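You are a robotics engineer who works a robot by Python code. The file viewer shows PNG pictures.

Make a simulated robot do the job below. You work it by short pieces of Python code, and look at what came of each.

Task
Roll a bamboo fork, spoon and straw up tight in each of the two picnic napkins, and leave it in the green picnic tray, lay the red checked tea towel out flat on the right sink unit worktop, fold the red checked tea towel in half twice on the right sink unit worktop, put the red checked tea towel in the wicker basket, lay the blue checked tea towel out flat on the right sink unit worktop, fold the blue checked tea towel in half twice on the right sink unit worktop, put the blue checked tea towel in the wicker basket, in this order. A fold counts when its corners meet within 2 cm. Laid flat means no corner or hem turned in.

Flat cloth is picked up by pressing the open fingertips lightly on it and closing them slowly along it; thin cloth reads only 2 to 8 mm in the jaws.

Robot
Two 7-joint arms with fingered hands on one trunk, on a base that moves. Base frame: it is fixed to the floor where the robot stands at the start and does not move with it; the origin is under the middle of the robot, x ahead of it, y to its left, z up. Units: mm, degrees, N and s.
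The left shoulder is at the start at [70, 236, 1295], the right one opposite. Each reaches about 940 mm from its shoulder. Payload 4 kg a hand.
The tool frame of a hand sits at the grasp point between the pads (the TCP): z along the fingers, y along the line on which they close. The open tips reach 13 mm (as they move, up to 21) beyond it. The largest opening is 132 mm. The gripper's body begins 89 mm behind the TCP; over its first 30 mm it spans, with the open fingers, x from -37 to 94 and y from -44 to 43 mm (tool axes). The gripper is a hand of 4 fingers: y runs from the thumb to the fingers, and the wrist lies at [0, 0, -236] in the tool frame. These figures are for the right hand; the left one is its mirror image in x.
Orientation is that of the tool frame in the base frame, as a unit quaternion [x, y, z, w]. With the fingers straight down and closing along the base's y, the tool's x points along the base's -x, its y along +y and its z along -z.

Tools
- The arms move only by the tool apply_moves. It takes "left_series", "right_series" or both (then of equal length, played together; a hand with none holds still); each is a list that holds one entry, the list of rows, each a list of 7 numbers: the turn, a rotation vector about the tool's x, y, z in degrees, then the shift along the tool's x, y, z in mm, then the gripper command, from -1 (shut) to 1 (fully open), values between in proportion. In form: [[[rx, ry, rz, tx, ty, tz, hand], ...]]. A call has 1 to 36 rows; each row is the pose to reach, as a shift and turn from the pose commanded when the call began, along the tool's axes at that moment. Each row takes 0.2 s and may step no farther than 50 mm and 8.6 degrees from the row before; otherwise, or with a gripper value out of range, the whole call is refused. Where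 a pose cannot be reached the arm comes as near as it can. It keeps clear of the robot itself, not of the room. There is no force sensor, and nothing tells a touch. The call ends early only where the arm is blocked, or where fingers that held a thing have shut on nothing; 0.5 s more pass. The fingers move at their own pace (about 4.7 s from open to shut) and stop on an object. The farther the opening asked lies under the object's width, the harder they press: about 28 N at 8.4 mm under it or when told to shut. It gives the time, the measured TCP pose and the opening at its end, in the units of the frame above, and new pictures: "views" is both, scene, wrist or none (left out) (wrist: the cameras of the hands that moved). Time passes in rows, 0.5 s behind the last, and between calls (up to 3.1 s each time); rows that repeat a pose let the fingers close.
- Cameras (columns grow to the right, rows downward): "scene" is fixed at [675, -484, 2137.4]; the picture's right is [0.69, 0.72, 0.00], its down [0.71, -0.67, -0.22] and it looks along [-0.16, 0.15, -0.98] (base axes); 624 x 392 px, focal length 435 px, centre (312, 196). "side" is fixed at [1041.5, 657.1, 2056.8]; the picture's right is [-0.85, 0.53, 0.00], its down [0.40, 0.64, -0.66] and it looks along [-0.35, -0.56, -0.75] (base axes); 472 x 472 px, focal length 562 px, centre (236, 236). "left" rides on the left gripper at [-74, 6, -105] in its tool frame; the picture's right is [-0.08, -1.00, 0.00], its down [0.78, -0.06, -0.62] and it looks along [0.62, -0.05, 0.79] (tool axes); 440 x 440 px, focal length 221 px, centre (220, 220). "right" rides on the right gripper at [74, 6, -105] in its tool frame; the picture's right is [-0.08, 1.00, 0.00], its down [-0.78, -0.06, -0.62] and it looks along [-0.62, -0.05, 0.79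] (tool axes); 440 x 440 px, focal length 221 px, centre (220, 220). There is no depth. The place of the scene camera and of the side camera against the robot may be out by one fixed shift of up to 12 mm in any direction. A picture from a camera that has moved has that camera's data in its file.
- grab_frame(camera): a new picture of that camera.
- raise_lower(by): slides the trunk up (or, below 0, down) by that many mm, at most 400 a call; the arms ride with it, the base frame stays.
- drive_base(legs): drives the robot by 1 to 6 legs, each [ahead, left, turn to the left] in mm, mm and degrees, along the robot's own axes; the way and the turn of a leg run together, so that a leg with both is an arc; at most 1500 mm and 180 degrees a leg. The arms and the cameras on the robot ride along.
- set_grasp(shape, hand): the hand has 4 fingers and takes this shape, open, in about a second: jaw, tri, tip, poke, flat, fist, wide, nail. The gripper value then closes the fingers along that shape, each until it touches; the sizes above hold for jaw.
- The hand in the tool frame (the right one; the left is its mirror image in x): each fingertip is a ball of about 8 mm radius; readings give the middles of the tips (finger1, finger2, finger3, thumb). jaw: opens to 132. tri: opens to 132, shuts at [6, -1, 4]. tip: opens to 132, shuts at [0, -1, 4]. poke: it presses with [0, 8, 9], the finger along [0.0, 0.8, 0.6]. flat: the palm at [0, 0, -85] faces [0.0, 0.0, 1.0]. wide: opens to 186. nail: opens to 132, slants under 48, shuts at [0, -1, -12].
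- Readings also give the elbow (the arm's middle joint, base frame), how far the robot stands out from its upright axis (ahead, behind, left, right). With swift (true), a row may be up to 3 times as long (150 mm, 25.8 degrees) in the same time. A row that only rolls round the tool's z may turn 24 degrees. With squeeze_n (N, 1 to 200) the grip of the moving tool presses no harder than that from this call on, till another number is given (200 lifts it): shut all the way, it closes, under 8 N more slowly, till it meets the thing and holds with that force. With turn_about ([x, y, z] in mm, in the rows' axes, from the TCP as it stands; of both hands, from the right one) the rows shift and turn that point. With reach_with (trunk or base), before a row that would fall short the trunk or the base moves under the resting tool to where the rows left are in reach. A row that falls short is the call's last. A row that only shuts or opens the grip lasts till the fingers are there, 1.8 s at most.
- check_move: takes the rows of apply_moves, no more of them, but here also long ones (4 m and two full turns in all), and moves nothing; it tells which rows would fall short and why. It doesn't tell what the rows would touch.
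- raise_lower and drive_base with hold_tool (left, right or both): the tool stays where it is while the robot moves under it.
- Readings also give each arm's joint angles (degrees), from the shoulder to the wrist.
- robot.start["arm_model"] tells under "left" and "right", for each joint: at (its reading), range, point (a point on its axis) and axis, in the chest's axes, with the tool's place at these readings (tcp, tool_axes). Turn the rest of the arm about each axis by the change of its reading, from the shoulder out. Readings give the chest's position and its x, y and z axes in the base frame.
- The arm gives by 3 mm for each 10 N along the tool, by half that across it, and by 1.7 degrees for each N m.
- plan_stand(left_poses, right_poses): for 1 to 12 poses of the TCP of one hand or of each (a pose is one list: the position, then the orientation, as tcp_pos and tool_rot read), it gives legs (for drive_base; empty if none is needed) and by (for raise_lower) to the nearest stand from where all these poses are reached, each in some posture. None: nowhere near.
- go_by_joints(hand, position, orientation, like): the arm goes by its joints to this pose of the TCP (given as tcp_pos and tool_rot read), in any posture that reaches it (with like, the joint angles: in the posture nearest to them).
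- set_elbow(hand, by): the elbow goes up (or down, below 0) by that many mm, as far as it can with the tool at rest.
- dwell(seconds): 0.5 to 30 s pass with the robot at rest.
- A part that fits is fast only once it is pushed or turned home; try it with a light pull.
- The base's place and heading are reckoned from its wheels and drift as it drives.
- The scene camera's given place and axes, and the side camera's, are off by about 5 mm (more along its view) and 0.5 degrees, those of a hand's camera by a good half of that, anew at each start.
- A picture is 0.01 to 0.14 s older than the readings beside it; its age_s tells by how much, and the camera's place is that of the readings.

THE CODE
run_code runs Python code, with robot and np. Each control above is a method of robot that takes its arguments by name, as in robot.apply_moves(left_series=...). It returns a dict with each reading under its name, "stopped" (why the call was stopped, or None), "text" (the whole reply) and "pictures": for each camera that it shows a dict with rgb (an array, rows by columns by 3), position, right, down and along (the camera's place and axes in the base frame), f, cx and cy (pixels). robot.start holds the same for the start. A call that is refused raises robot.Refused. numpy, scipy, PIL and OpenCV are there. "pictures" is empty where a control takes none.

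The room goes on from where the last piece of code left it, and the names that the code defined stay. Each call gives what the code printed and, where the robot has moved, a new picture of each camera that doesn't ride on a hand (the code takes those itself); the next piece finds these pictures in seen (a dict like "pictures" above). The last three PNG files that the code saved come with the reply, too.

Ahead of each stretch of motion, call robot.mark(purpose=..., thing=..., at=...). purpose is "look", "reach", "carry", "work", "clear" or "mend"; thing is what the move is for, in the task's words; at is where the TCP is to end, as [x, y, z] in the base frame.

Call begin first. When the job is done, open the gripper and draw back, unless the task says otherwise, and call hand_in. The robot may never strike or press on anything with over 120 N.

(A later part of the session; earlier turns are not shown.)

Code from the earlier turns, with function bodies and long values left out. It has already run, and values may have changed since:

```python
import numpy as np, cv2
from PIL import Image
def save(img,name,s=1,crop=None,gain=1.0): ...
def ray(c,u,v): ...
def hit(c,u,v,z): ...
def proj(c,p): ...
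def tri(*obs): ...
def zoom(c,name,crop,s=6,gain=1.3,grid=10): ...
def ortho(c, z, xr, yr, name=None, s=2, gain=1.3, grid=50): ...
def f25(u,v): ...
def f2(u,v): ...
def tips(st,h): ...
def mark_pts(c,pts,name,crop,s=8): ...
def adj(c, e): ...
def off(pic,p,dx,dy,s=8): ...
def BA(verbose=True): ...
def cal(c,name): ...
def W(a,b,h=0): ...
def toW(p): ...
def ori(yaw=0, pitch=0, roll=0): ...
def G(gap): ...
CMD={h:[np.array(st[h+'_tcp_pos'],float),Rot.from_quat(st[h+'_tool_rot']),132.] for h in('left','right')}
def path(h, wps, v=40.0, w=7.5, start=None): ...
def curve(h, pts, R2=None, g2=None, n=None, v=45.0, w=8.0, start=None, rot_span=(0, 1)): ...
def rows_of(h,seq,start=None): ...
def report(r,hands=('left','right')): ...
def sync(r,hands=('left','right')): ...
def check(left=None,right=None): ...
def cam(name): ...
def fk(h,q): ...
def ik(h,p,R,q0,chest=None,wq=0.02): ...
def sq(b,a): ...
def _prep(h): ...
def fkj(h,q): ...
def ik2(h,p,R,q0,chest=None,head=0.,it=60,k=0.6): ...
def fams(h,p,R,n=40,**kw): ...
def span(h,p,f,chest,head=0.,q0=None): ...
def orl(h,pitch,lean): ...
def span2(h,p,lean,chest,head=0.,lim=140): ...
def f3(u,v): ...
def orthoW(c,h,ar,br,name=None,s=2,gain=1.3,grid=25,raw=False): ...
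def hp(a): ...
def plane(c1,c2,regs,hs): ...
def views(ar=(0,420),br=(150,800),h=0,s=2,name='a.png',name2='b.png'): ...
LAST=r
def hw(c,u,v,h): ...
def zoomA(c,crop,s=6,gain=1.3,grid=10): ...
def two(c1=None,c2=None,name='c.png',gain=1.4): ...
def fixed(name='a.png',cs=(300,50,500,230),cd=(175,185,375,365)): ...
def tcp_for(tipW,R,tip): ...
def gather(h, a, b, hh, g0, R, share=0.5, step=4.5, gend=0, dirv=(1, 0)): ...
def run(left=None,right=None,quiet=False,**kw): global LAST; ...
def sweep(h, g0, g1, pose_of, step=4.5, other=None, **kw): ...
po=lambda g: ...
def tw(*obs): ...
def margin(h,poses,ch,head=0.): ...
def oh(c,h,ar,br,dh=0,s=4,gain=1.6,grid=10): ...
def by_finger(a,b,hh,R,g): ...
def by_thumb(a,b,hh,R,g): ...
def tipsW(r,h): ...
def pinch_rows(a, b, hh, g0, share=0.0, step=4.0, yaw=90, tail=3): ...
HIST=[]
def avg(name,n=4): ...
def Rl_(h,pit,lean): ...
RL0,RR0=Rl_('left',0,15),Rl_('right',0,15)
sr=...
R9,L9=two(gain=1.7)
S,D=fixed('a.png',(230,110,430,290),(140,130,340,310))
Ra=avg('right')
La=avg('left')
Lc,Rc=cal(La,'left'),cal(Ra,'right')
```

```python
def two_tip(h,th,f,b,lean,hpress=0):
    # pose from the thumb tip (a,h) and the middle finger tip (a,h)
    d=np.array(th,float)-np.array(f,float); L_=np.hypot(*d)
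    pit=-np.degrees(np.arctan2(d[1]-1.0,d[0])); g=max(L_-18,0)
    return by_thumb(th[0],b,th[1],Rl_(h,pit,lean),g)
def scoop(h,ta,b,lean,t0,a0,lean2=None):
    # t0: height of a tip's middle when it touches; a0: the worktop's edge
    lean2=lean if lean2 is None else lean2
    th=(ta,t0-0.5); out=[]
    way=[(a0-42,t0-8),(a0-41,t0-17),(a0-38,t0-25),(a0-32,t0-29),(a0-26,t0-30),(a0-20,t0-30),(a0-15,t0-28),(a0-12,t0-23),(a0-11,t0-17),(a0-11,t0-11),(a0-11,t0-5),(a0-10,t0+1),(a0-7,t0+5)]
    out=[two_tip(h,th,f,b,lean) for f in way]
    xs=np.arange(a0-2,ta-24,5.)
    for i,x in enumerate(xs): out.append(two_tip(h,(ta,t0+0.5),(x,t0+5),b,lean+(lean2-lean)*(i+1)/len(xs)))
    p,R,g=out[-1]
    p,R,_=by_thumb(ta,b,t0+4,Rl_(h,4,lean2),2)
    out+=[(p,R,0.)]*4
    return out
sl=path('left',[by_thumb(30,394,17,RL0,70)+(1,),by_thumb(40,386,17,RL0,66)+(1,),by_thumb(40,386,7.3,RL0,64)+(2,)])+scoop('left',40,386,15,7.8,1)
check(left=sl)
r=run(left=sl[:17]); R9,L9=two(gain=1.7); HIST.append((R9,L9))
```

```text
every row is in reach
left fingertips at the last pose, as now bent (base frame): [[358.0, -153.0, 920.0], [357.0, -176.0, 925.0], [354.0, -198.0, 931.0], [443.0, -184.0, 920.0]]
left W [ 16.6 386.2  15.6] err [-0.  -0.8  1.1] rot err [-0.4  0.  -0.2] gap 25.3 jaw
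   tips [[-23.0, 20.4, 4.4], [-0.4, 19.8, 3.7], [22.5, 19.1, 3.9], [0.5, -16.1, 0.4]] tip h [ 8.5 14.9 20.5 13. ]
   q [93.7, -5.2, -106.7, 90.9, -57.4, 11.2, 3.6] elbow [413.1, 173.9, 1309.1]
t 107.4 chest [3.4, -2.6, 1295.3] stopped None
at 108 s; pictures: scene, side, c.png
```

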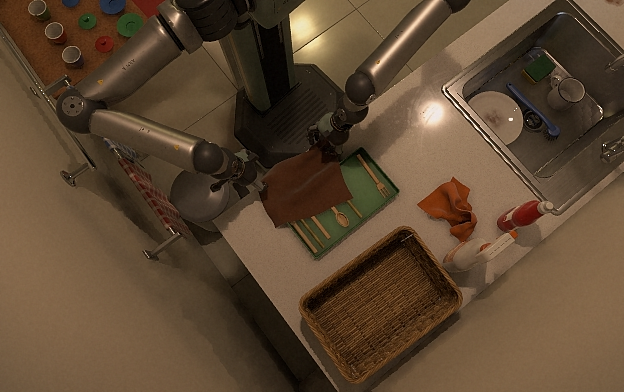

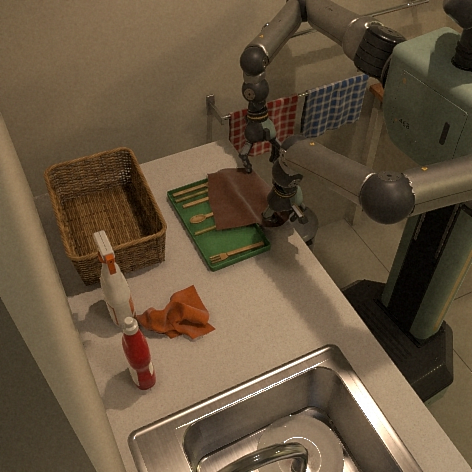

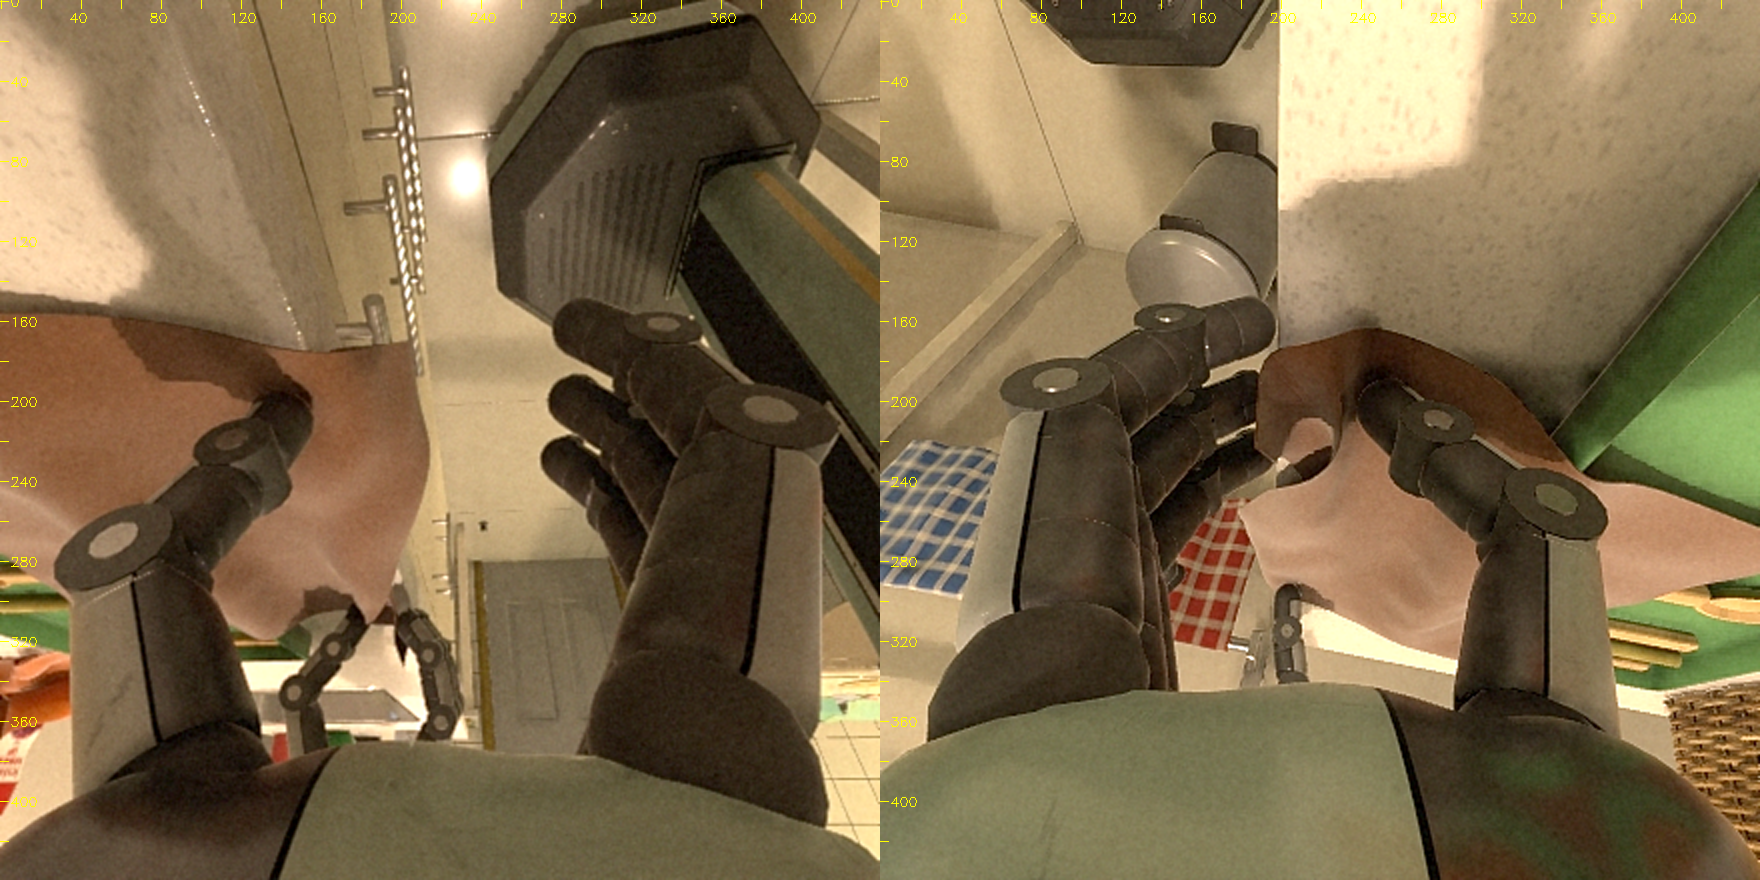

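```python
r=run(left=sl[17:],squeeze_n=12); R9,L9=two(gain=1.7); HIST.append((R9,L9))
```

```text
left W [ 29.  386.4  17.9] err [-0.3 -0.7  1.5] rot err [-0.2 -0.2 -0.2] gap 0.0 jaw
   tips [[-23.0, 5.8, 5.2], [0.3, 8.7, 6.9], [22.4, 0.8, 6.2], [0.5, -9.2, 5.2]] tip h [ 7.5 12.  17.7 12.3]
   q [94.7, -5.4, -107.0, 91.9, -57.3, 7.5, 3.7] elbow [413.0, 172.9, 1315.0]
t 109.8 chest [2.5, -2.6, 1295.5] stopped None
at 110 s; pictures: scene, side, c.png
```

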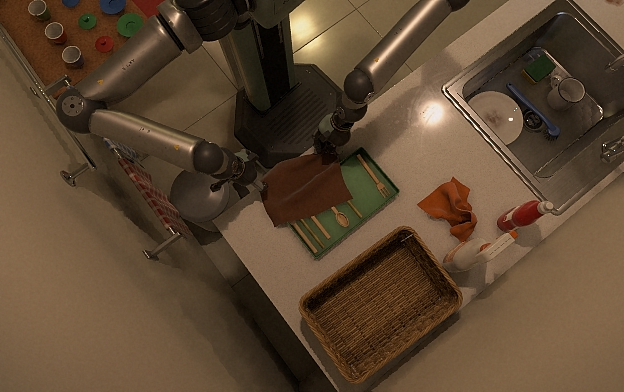

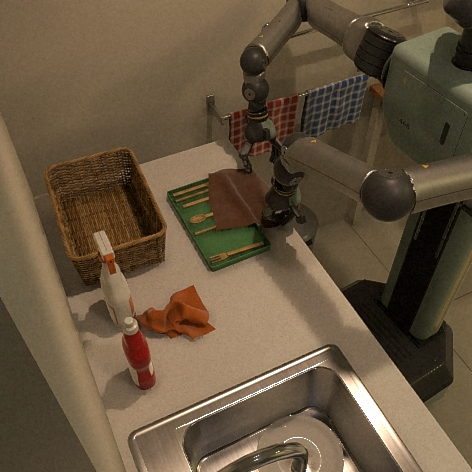

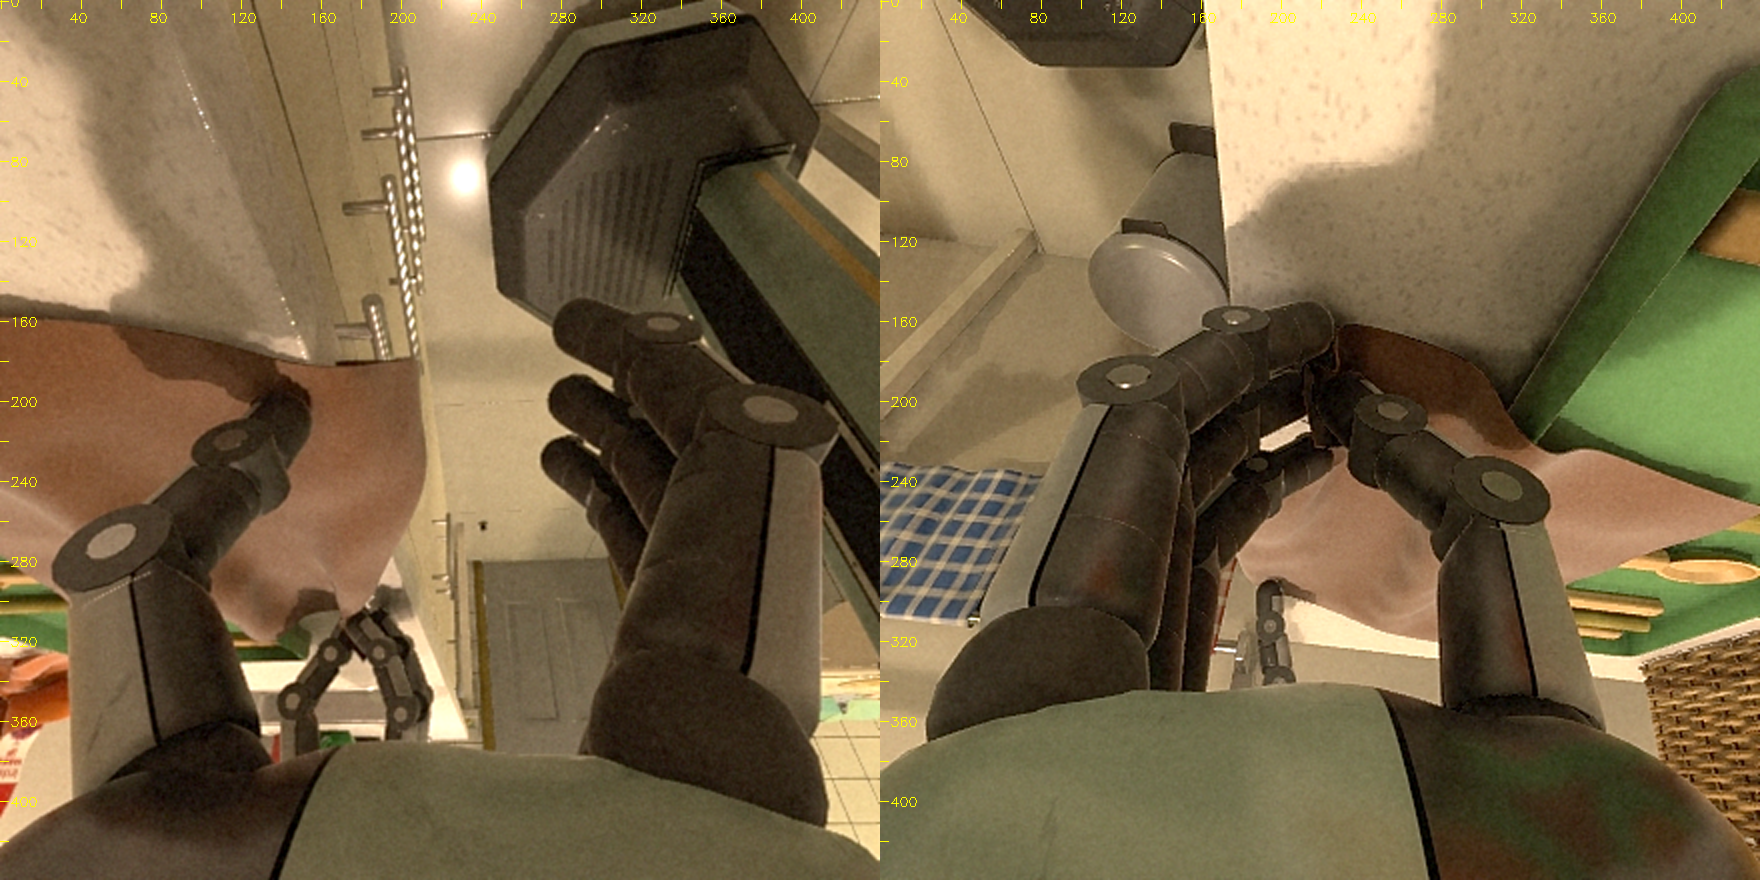

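```python
r=run(left=path('left',[(W(20,386,35),None,0,2),(W(-40,382,50),Rl_('left',0,15),0,5)])); R9,L9=two(gain=1.7); HIST.append((R9,L9))
S,D=fixed('a.png',(230,100,430,280),(140,130,340,310))
```

```text
left W [-40.1 381.4  50.7] err [-0.1 -0.6  0.7] rot err [-0.1  0.1 -0.2] gap 0.0 jaw
   tips [[-22.8, 2.0, 3.6], [0.3, 11.2, 6.4], [22.4, -2.9, 4.6], [-0.4, -5.4, 3.3]] tip h [41.3 44.6 52.1 47.4]
   q [98.1, -5.8, -102.6, 107.7, -60.3, -0.9, 17.9] elbow [410.1, 170.1, 1337.0]
t 111.9 chest [2.8, -2.6, 1295.5] stopped None
at 113 s; pictures: scene, side, c.png, a.png
```

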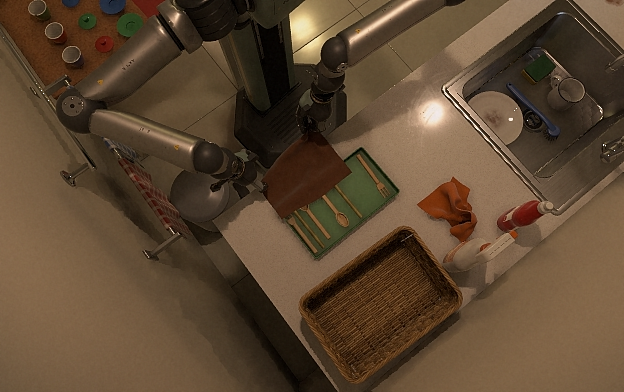

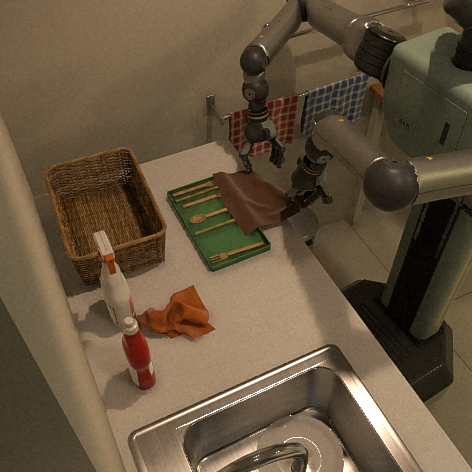

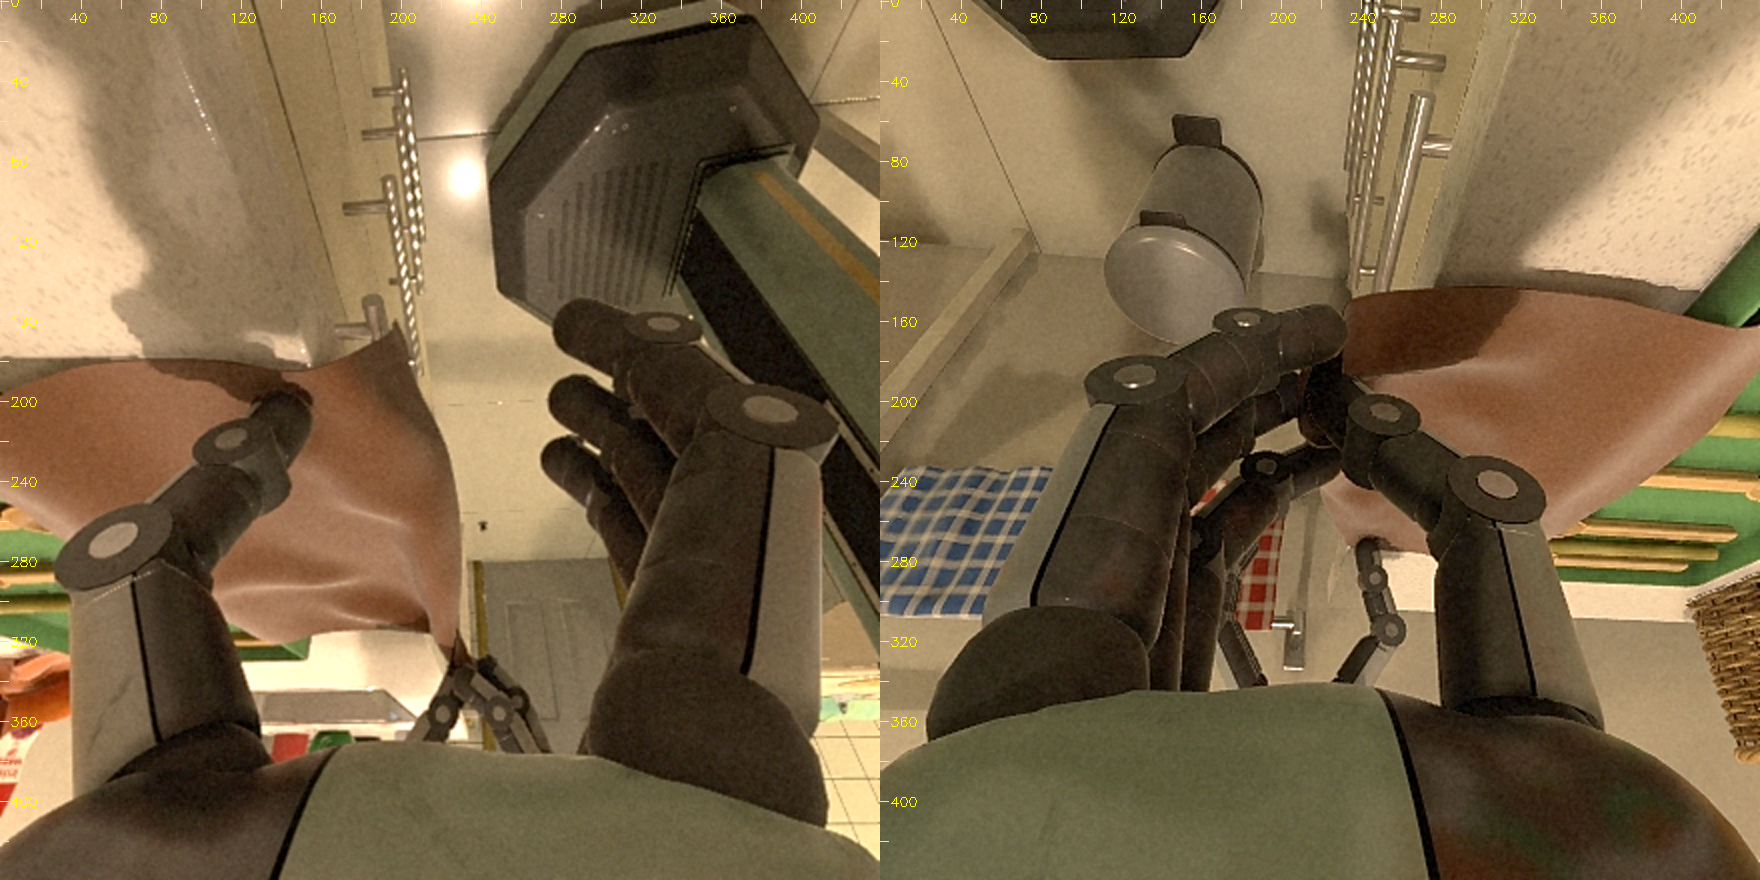

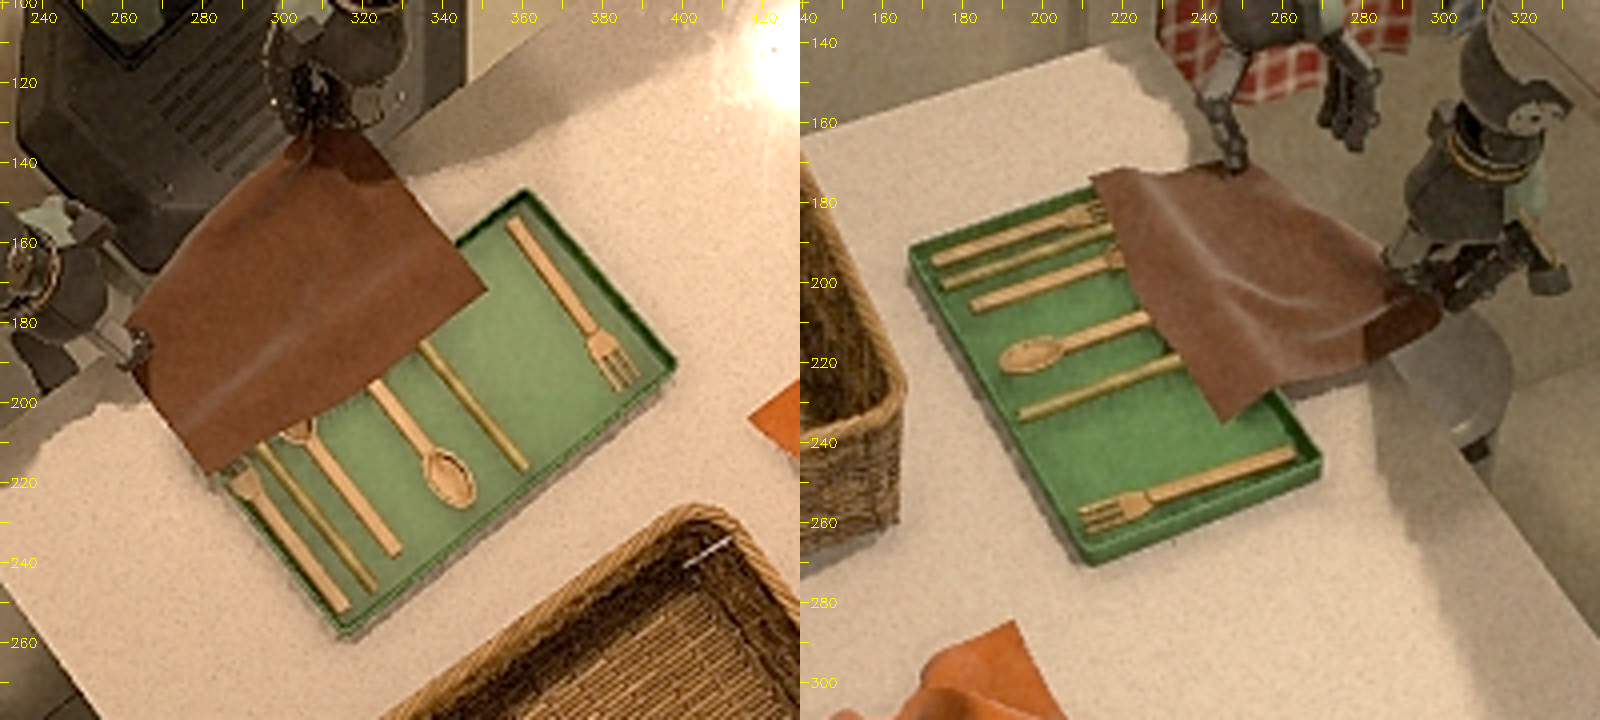

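```python
R,L=two()
print(CMD)
```

```text
{'left': [array([ 329.47309881, -175.91450356,  960.        ]), Rotation.from_matrix(array([[-9.67742362e-02, -9.94968518e-01, -2.59305784e-02],
                            [-9.61065788e-01,  1.00188062e-01, -2.57516802e-01],
                            [ 2.58819045e-01, -8.32667268e-17, -9.65925826e-01]])), 0], 'right': [array([ 317.88572859, -380.81984105,  924.36370331]), Rotation.from_matrix(array([[-9.67742362e-02, -9.94968518e-01,  2.59305784e-02],
                            [-9.61065788e-01,  1.00188062e-01,  2.57516802e-01],
                            [-2.58819045e-01,  2.77555756e-17, -9.65925826e-01]])), 70.0]}
at 113 s; pictures: c.png
```

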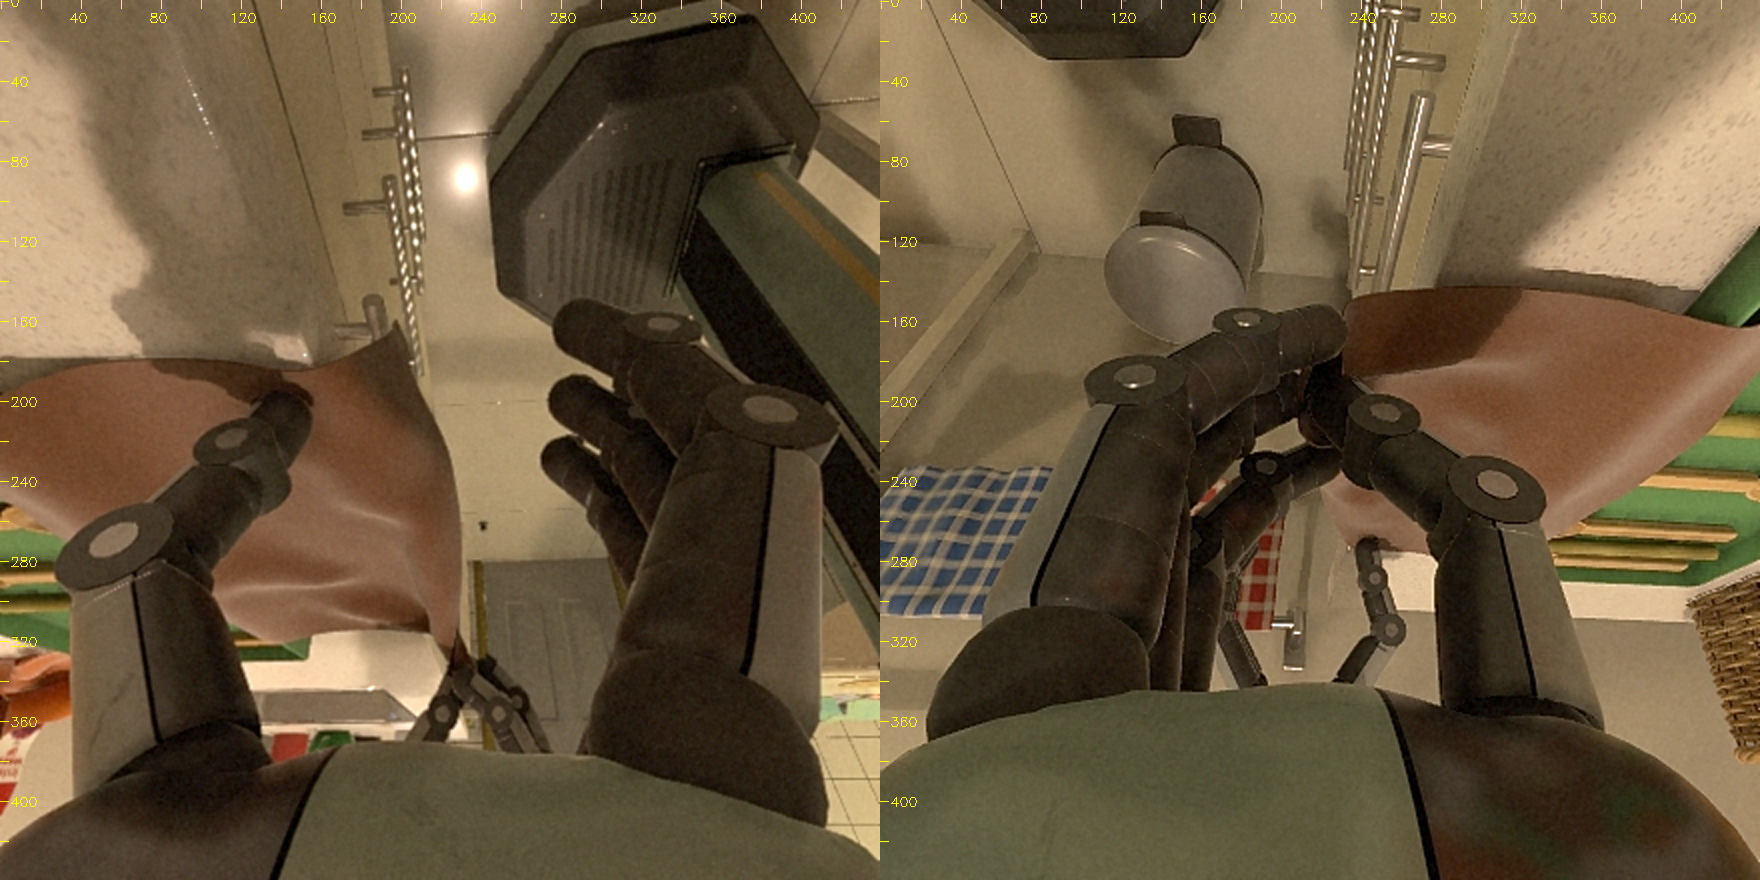

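```python
S,D=avg('scene'),avg('side')
Sc,Dc=cal(S,'scene'),cal(D,'side')
for nm,c in(('S',Sc),('D',Dc)):
    print(nm,[np.round(proj(c,W(*p))) for p in [(0,150,0),(0,400,0),(130,150,0),(-60,150,-100)]])
Image.fromarray(np.hstack([zoomA(S,(220,130,380,290),5,1.6),zoomA(D,(215,130,375,290),5,1.3)])).save('a.png')
Image.fromarray(zoomA(R,(100,130,280,340),5,1.8)).save('b.png')
Rc=cal(R,'right')
print(toW(Rc['position']))
for h in [0,-20,-40,-60,-80,-100]: print(h,hw(Rc,196,160,h+3.5),hw(Rc,228,260,h+3.5))
print(tipsW(LAST,'right'),tipsW(LAST,'left'))
```

```text
S [array([254., 189.]), array([322., 139.]), array([281., 224.]), array([247., 182.])]
D [array([248., 166.]), array([289., 220.]), array([209., 179.]), array([264., 184.])]
[-39.55828115  77.21994837  99.46985547]
0 [-21.9 151.5   3.5] [-33.1 270.9   3.5]
-20 [-18.2 167.  -16.5] [-31.7 311.3 -16.5]
-40 [-14.5 182.5 -36.5] [-30.4 351.7 -36.5]
-60 [-10.8 197.9 -56.5] [-29.  392.  -56.5]
-80 [ -7.1 213.4 -76.5] [-27.7 432.4 -76.5]
-100 [ -3.4 228.9 -96.5] [-26.3 472.8 -96.5]
[[-73.2 155.1   4.9]
 [-72.6 178.6  10.8]
 [-72.9 200.9  16.3]
 [ 13.4 178.4  12.7]] [[-42.2 402.5  41.3]
 [-51.3 379.4  44.6]
 [-37.1 358.6  52.1]
 [-34.7 380.9  47.4]]
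at 113 s; pictures: a.png, b.png
```

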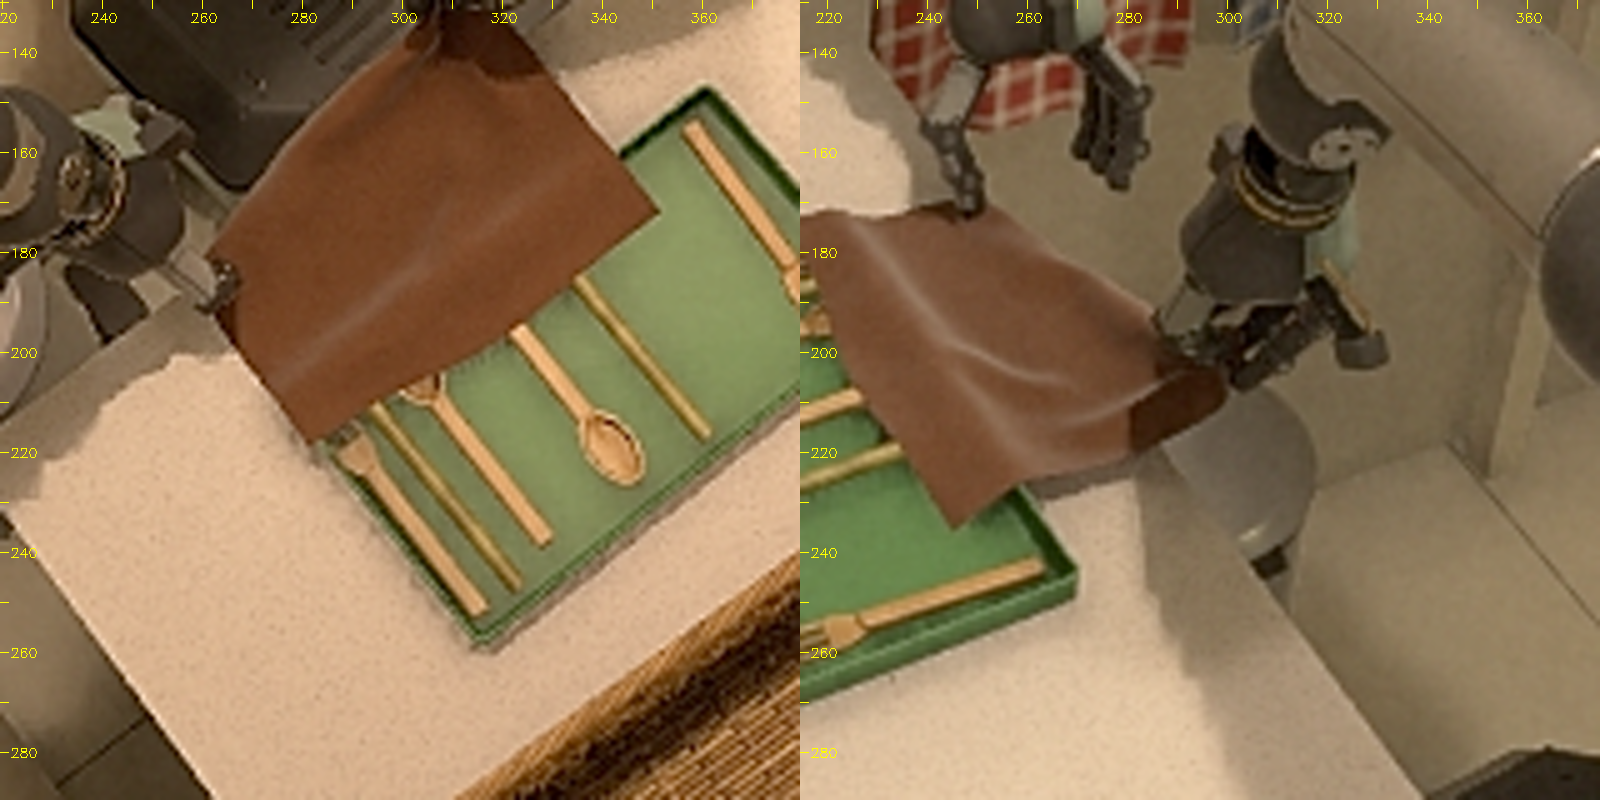

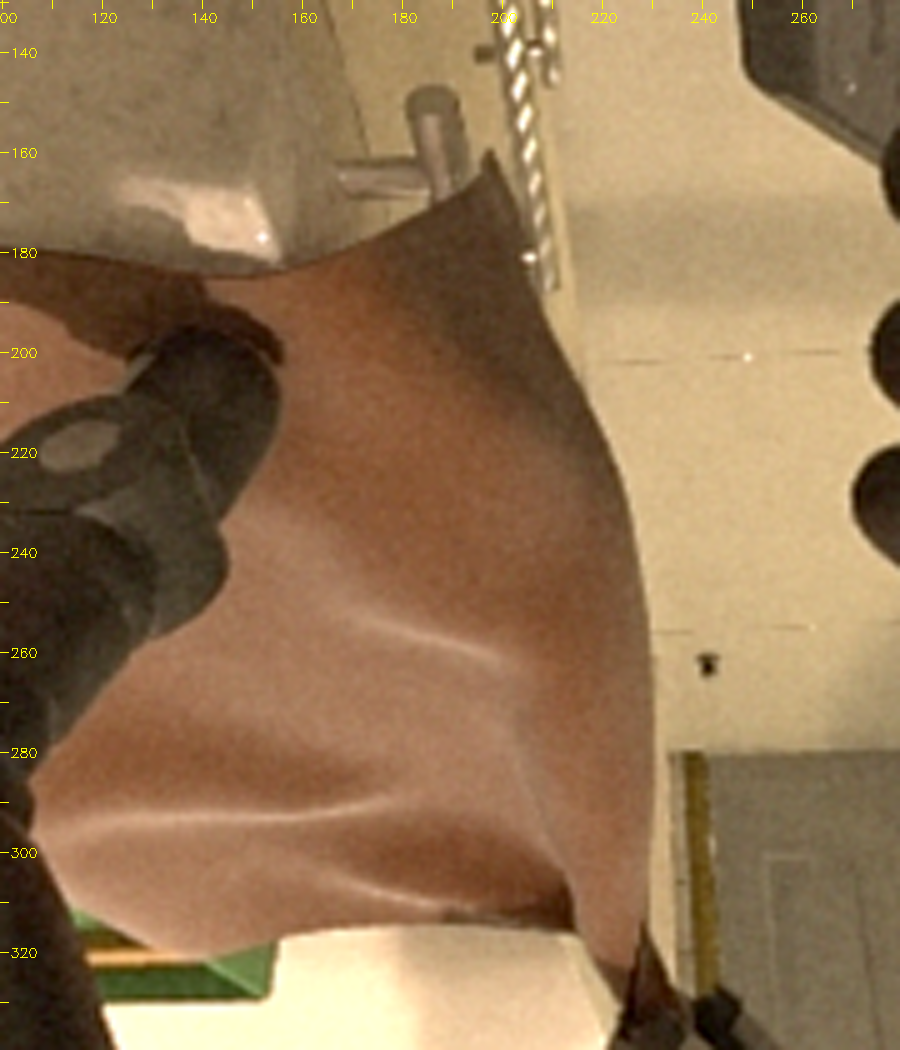

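```python
robot.mark(purpose='mend',thing='brown picnic napkin',at=list(W(70,150,20)))
seq=[]
way=[(17,175,5),(23,169,10),(32,162,14),(45,156,15),(60,152,15),(76,150,15),(90,149,15),(102,149,15),(108,149,15)]
for a,b,pt in way: seq.append(by_thumb(a,b,10,Rl_('right',pt,15),70))
Lq=path('left',[(W(-36,362,30),None,0,len(seq))])
check(left=Lq,right=seq)
r=run(left=Lq,right=seq)
R,L=two()
S,D=fixed(cs=(210,110,410,310),cd=(175,110,375,310))
print(tipsW(r,'right'))
```

```text
every row is in reach
left fingertips at the last pose, as now bent (base frame): [[332.0, -176.0, 931.0], [320.0, -198.0, 934.0], [331.0, -220.0, 943.0], [337.0, -199.0, 937.0]]
right fingertips at the last pose, as now bent (base frame): [[365.0, -436.0, 936.0], [369.0, -414.0, 941.0], [373.0, -392.0, 946.0], [454.0, -423.0, 920.0]]
left W [-35.8 361.8  30.9] err [ 0.2 -0.2  0.9] rot err [-0.   0.1 -0.2] gap 0.0 jaw
   tips [[-22.8, 2.0, 3.6], [0.6, 10.9, 7.9], [22.4, -2.9, 4.6], [-0.4, -5.4, 3.3]] tip h [21.5 23.4 32.3 27.6]
   q [96.0, -9.3, -104.4, 102.7, -59.1, -1.8, 16.1] elbow [406.9, 148.9, 1323.0]
right W [ 64.9 147.7  27.7] err [-0.6 -0.2  2.3] rot err [ 0.5 -0.1 -0.2] gap 69.3 jaw
   tips [[23.9, 43.1, 4.6], [-0.3, 42.4, 5.0], [-23.3, 42.6, 5.6], [0.0, -43.0, 3.4]] tip h [28.1 33.7 39.  13.8]
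   q [105.5, 71.9, -120.6, 97.1, -78.4, 22.9, -59.1] elbow [202.9, -557.2, 1316.0]
t 114.7 chest [2.5, -2.5, 1295.5] stopped None
[[ 20.6 125.8  28.1]
 [ 22.7 149.3  33.7]
 [ 23.8 171.6  39. ]
 [105.7 148.7  13.8]]
at 115 s; pictures: scene, side, c.png, a.png
```

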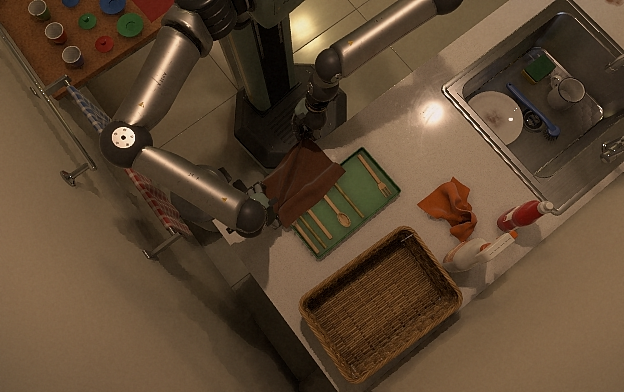

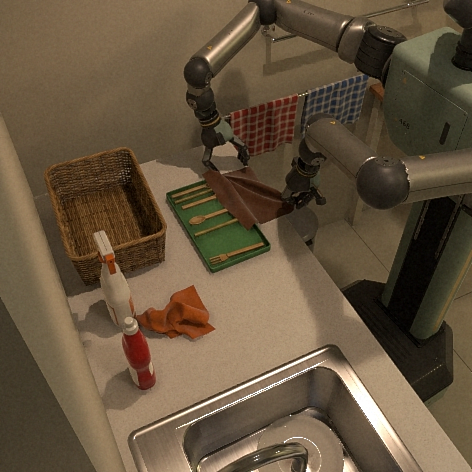

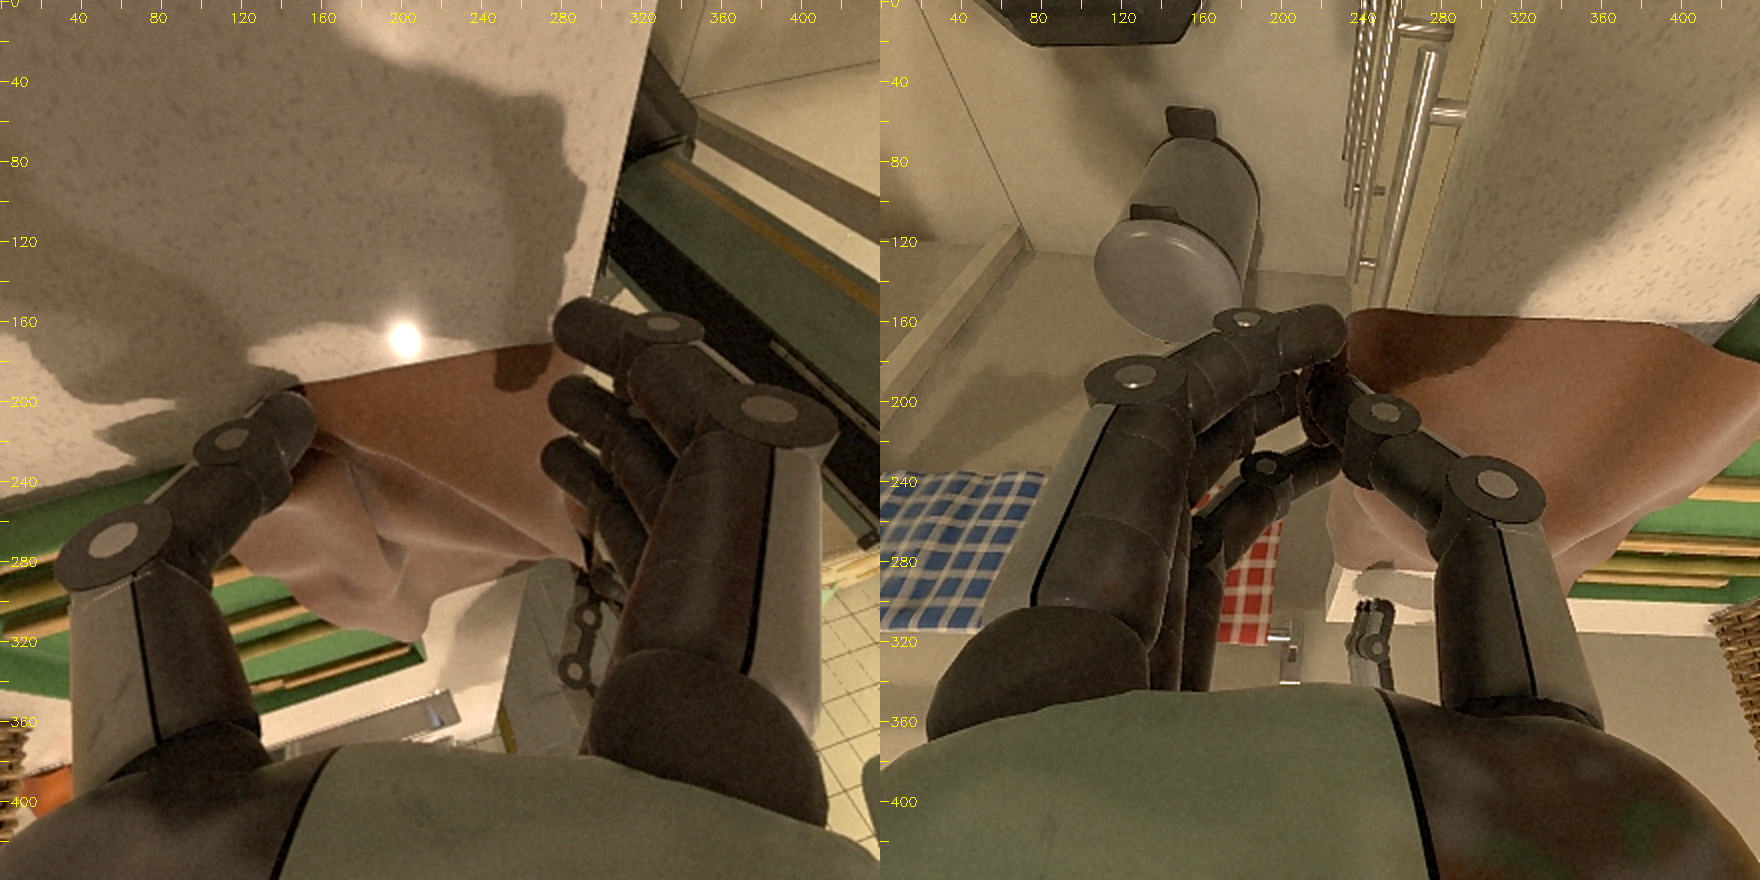

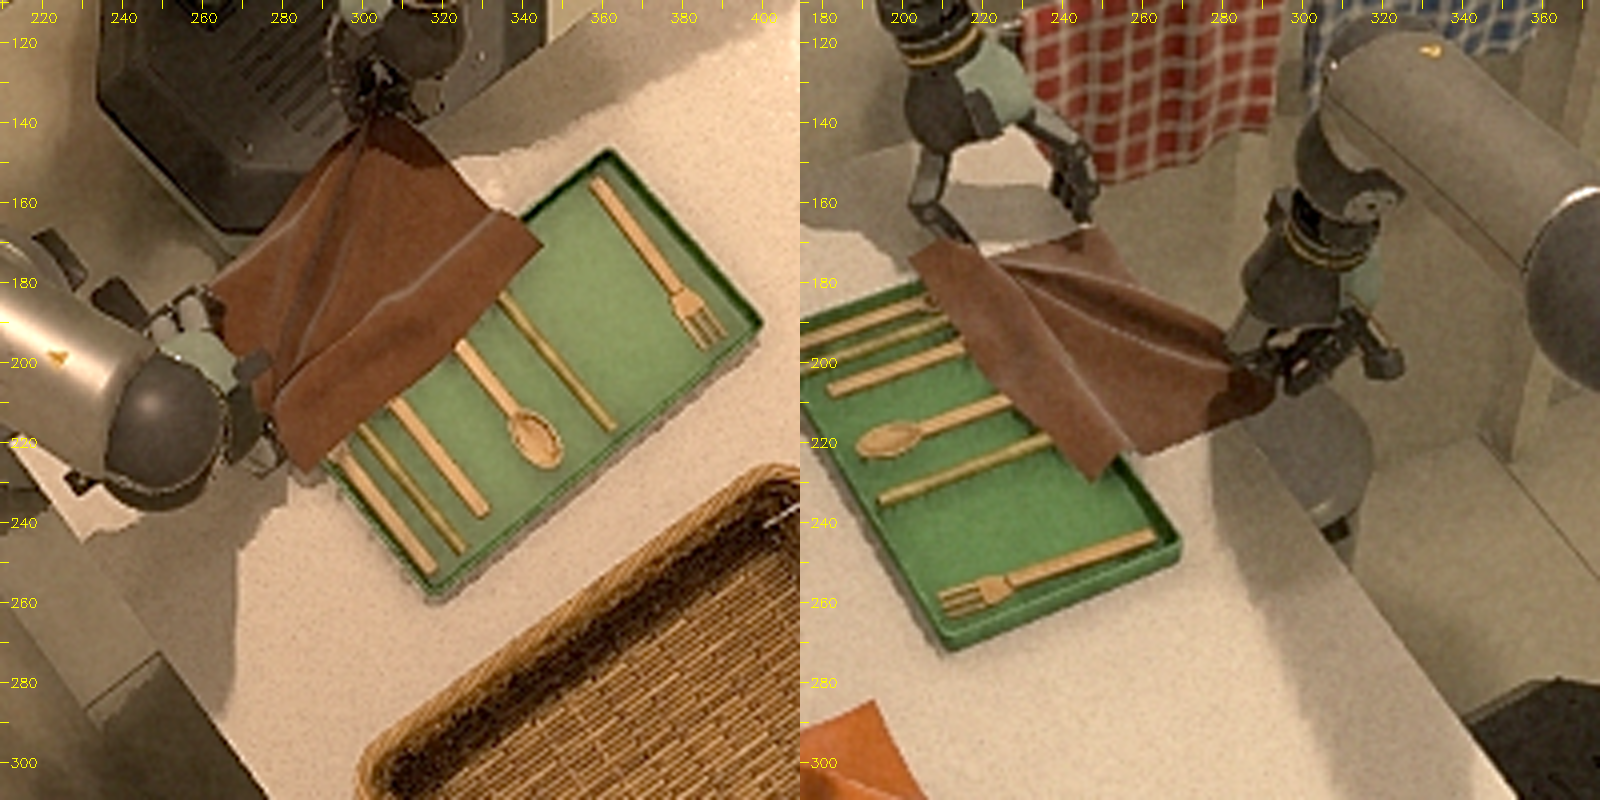

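```python
R,L,S,D=avg('right'),avg('left'),avg('scene'),avg('side')
Image.fromarray(np.hstack([zoomA(R,(200,130,340,300),5,2.0),zoomA(L,(190,200,330,370),5,1.8)])).save('a.png')
Image.fromarray(np.hstack([zoomA(S,(240,130,320,230),8,1.8),zoomA(D,(220,140,300,240),8,1.5)])).save('b.png')
Rc,Lc,Sc,Dc=cal(R,'right'),cal(L,'left'),cal(S,'scene'),cal(D,'side')
print(hw(Rc,276,171,4.5),hw(Rc,150,192,4.5),hw(Dc,248,166,0))
```

```text
[ 16.1 154.4   4.5] [101.4 145.    4.5] [  1.  150.6   0. ]
at 115 s; pictures: a.png, b.png
```

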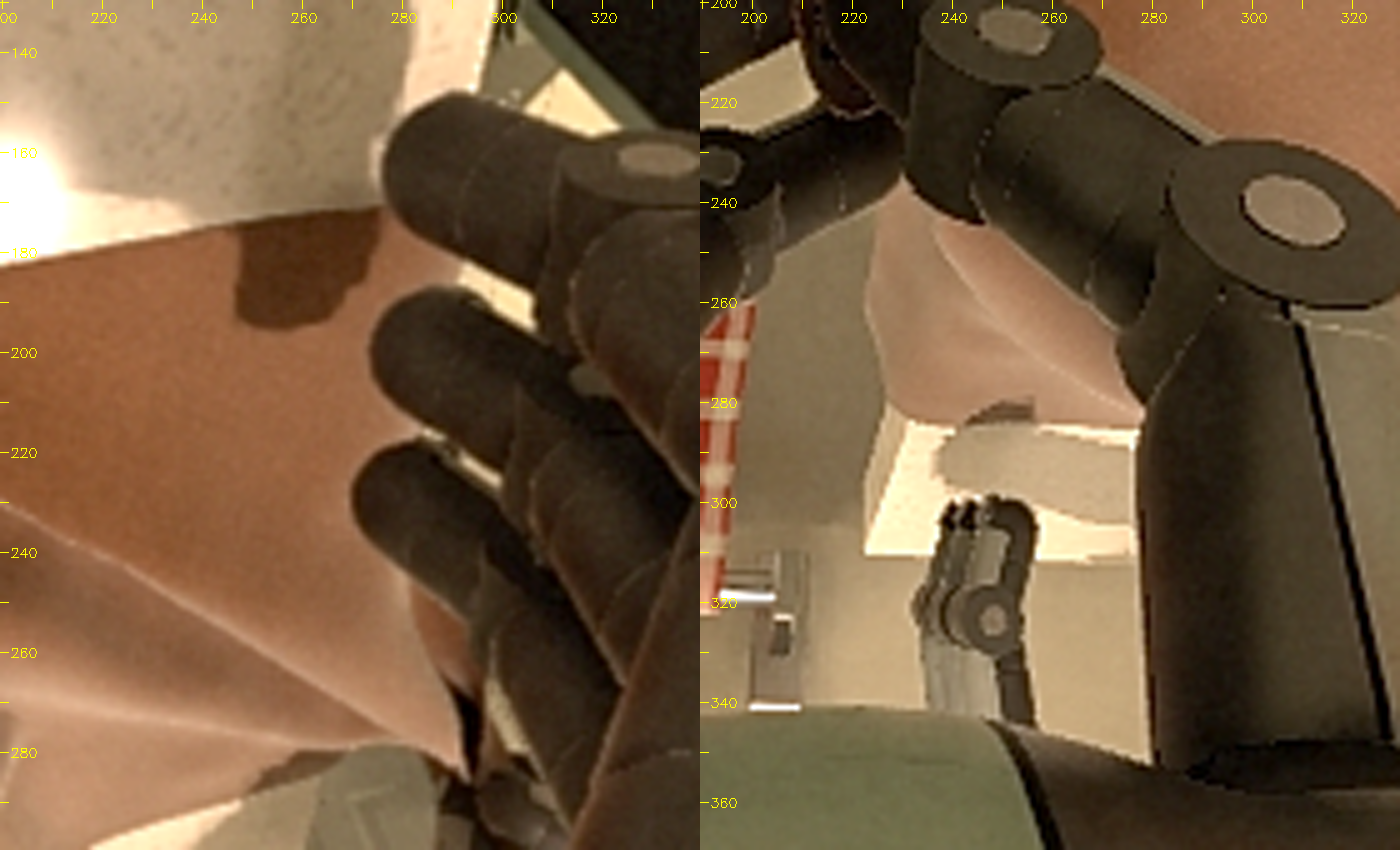

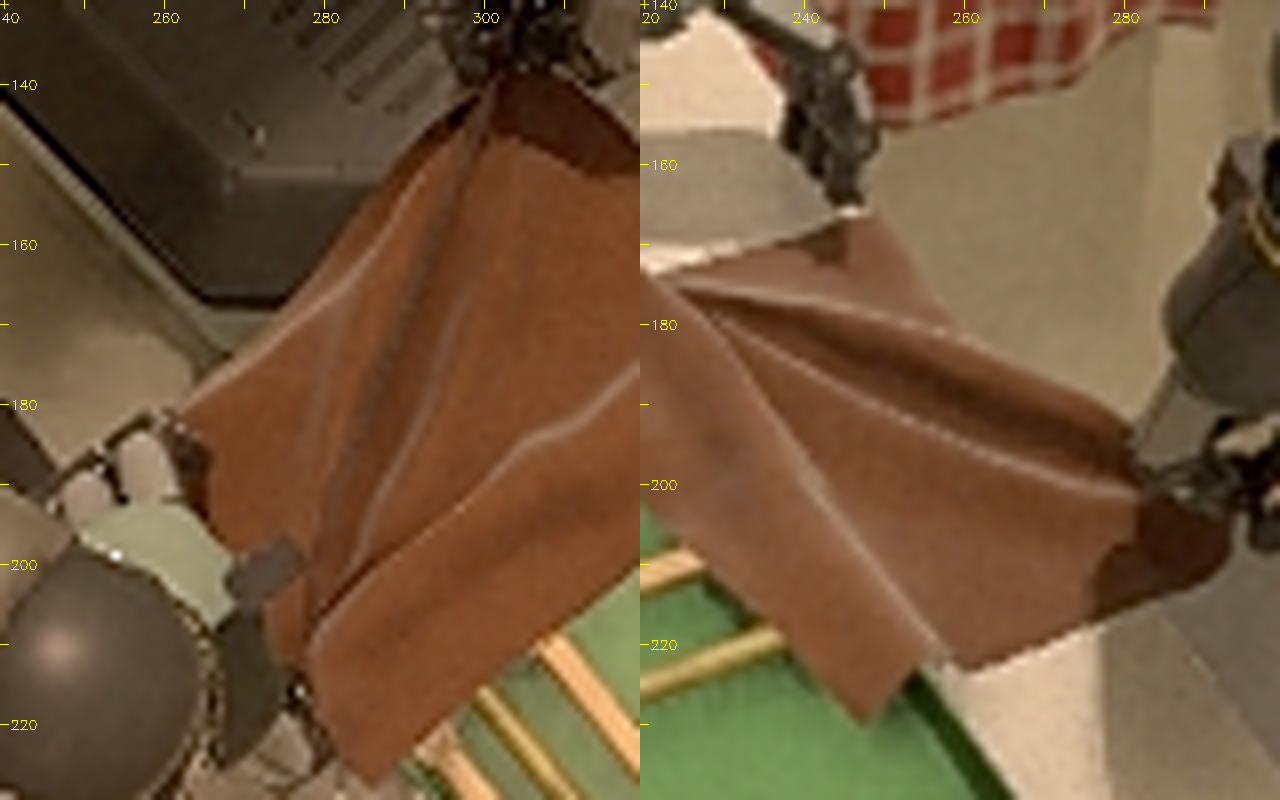

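```python
def hb(c,u,v,b):
    o=toW(c['position']); q=toW(hit(c,u,v,800)); d=q-o
    if abs(d[1])<1e-6: return None
    return (o+d*(b-o[1])/d[1]).round(1)
print(toW(Lc['position']))
for uv in[(231,284),(226,280),(223,261),(225,243)]:
    print(uv,[hb(Lc,*uv,b) for b in(155,170,200,250)])
Image.fromarray(zoomA(L,(205,225,265,315),12,1.8)).save('a.png')
for p in[(1,155,-2),(-10,155,-8),(-15,160,-30),(-15,165,-50),(1,300,-2),(1,0,-2),(1,0,-40)]: print(p,np.round(proj(Lc,W(*p))))
```

```text
[-41.4562511  462.77773223 118.14462931]
(231, 284) [array([ -3.5, 155. ,   0.2]), array([ -5.4, 170. ,   6. ]), array([ -9.1, 200. ,  17.5]), array([-15.2, 250. ,  36.6])]
(226, 280) [array([-10.8, 155. ,  -5.4]), array([-12.3, 170. ,   0.6]), array([-15.2, 200. ,  12.7]), array([-20.2, 250. ,  32.7])]
(223, 261) [array([-15.4, 155. , -35.4]), array([-16.7, 170. , -27.9]), array([-19.2, 200. , -13. ]), array([-23.5, 250. ,  12. ])]
(225, 243) [array([-12.5, 155. , -67.6]), array([-13.9, 170. , -58.6]), array([-16.7, 200. , -40.5]), array([-21.4, 250. , -10.3])]
(1, 155, -2) [234. 283.]
(-10, 155, -8) [227. 278.]
(-15, 160, -30) [224. 263.]
(-15, 165, -50) [224. 249.]
(1, 300, -2) [254. 224.]
(1, 0, -2) [224. 311.]
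(1, 0, -40) [224. 293.]
at 115 s; pictures: a.png
```

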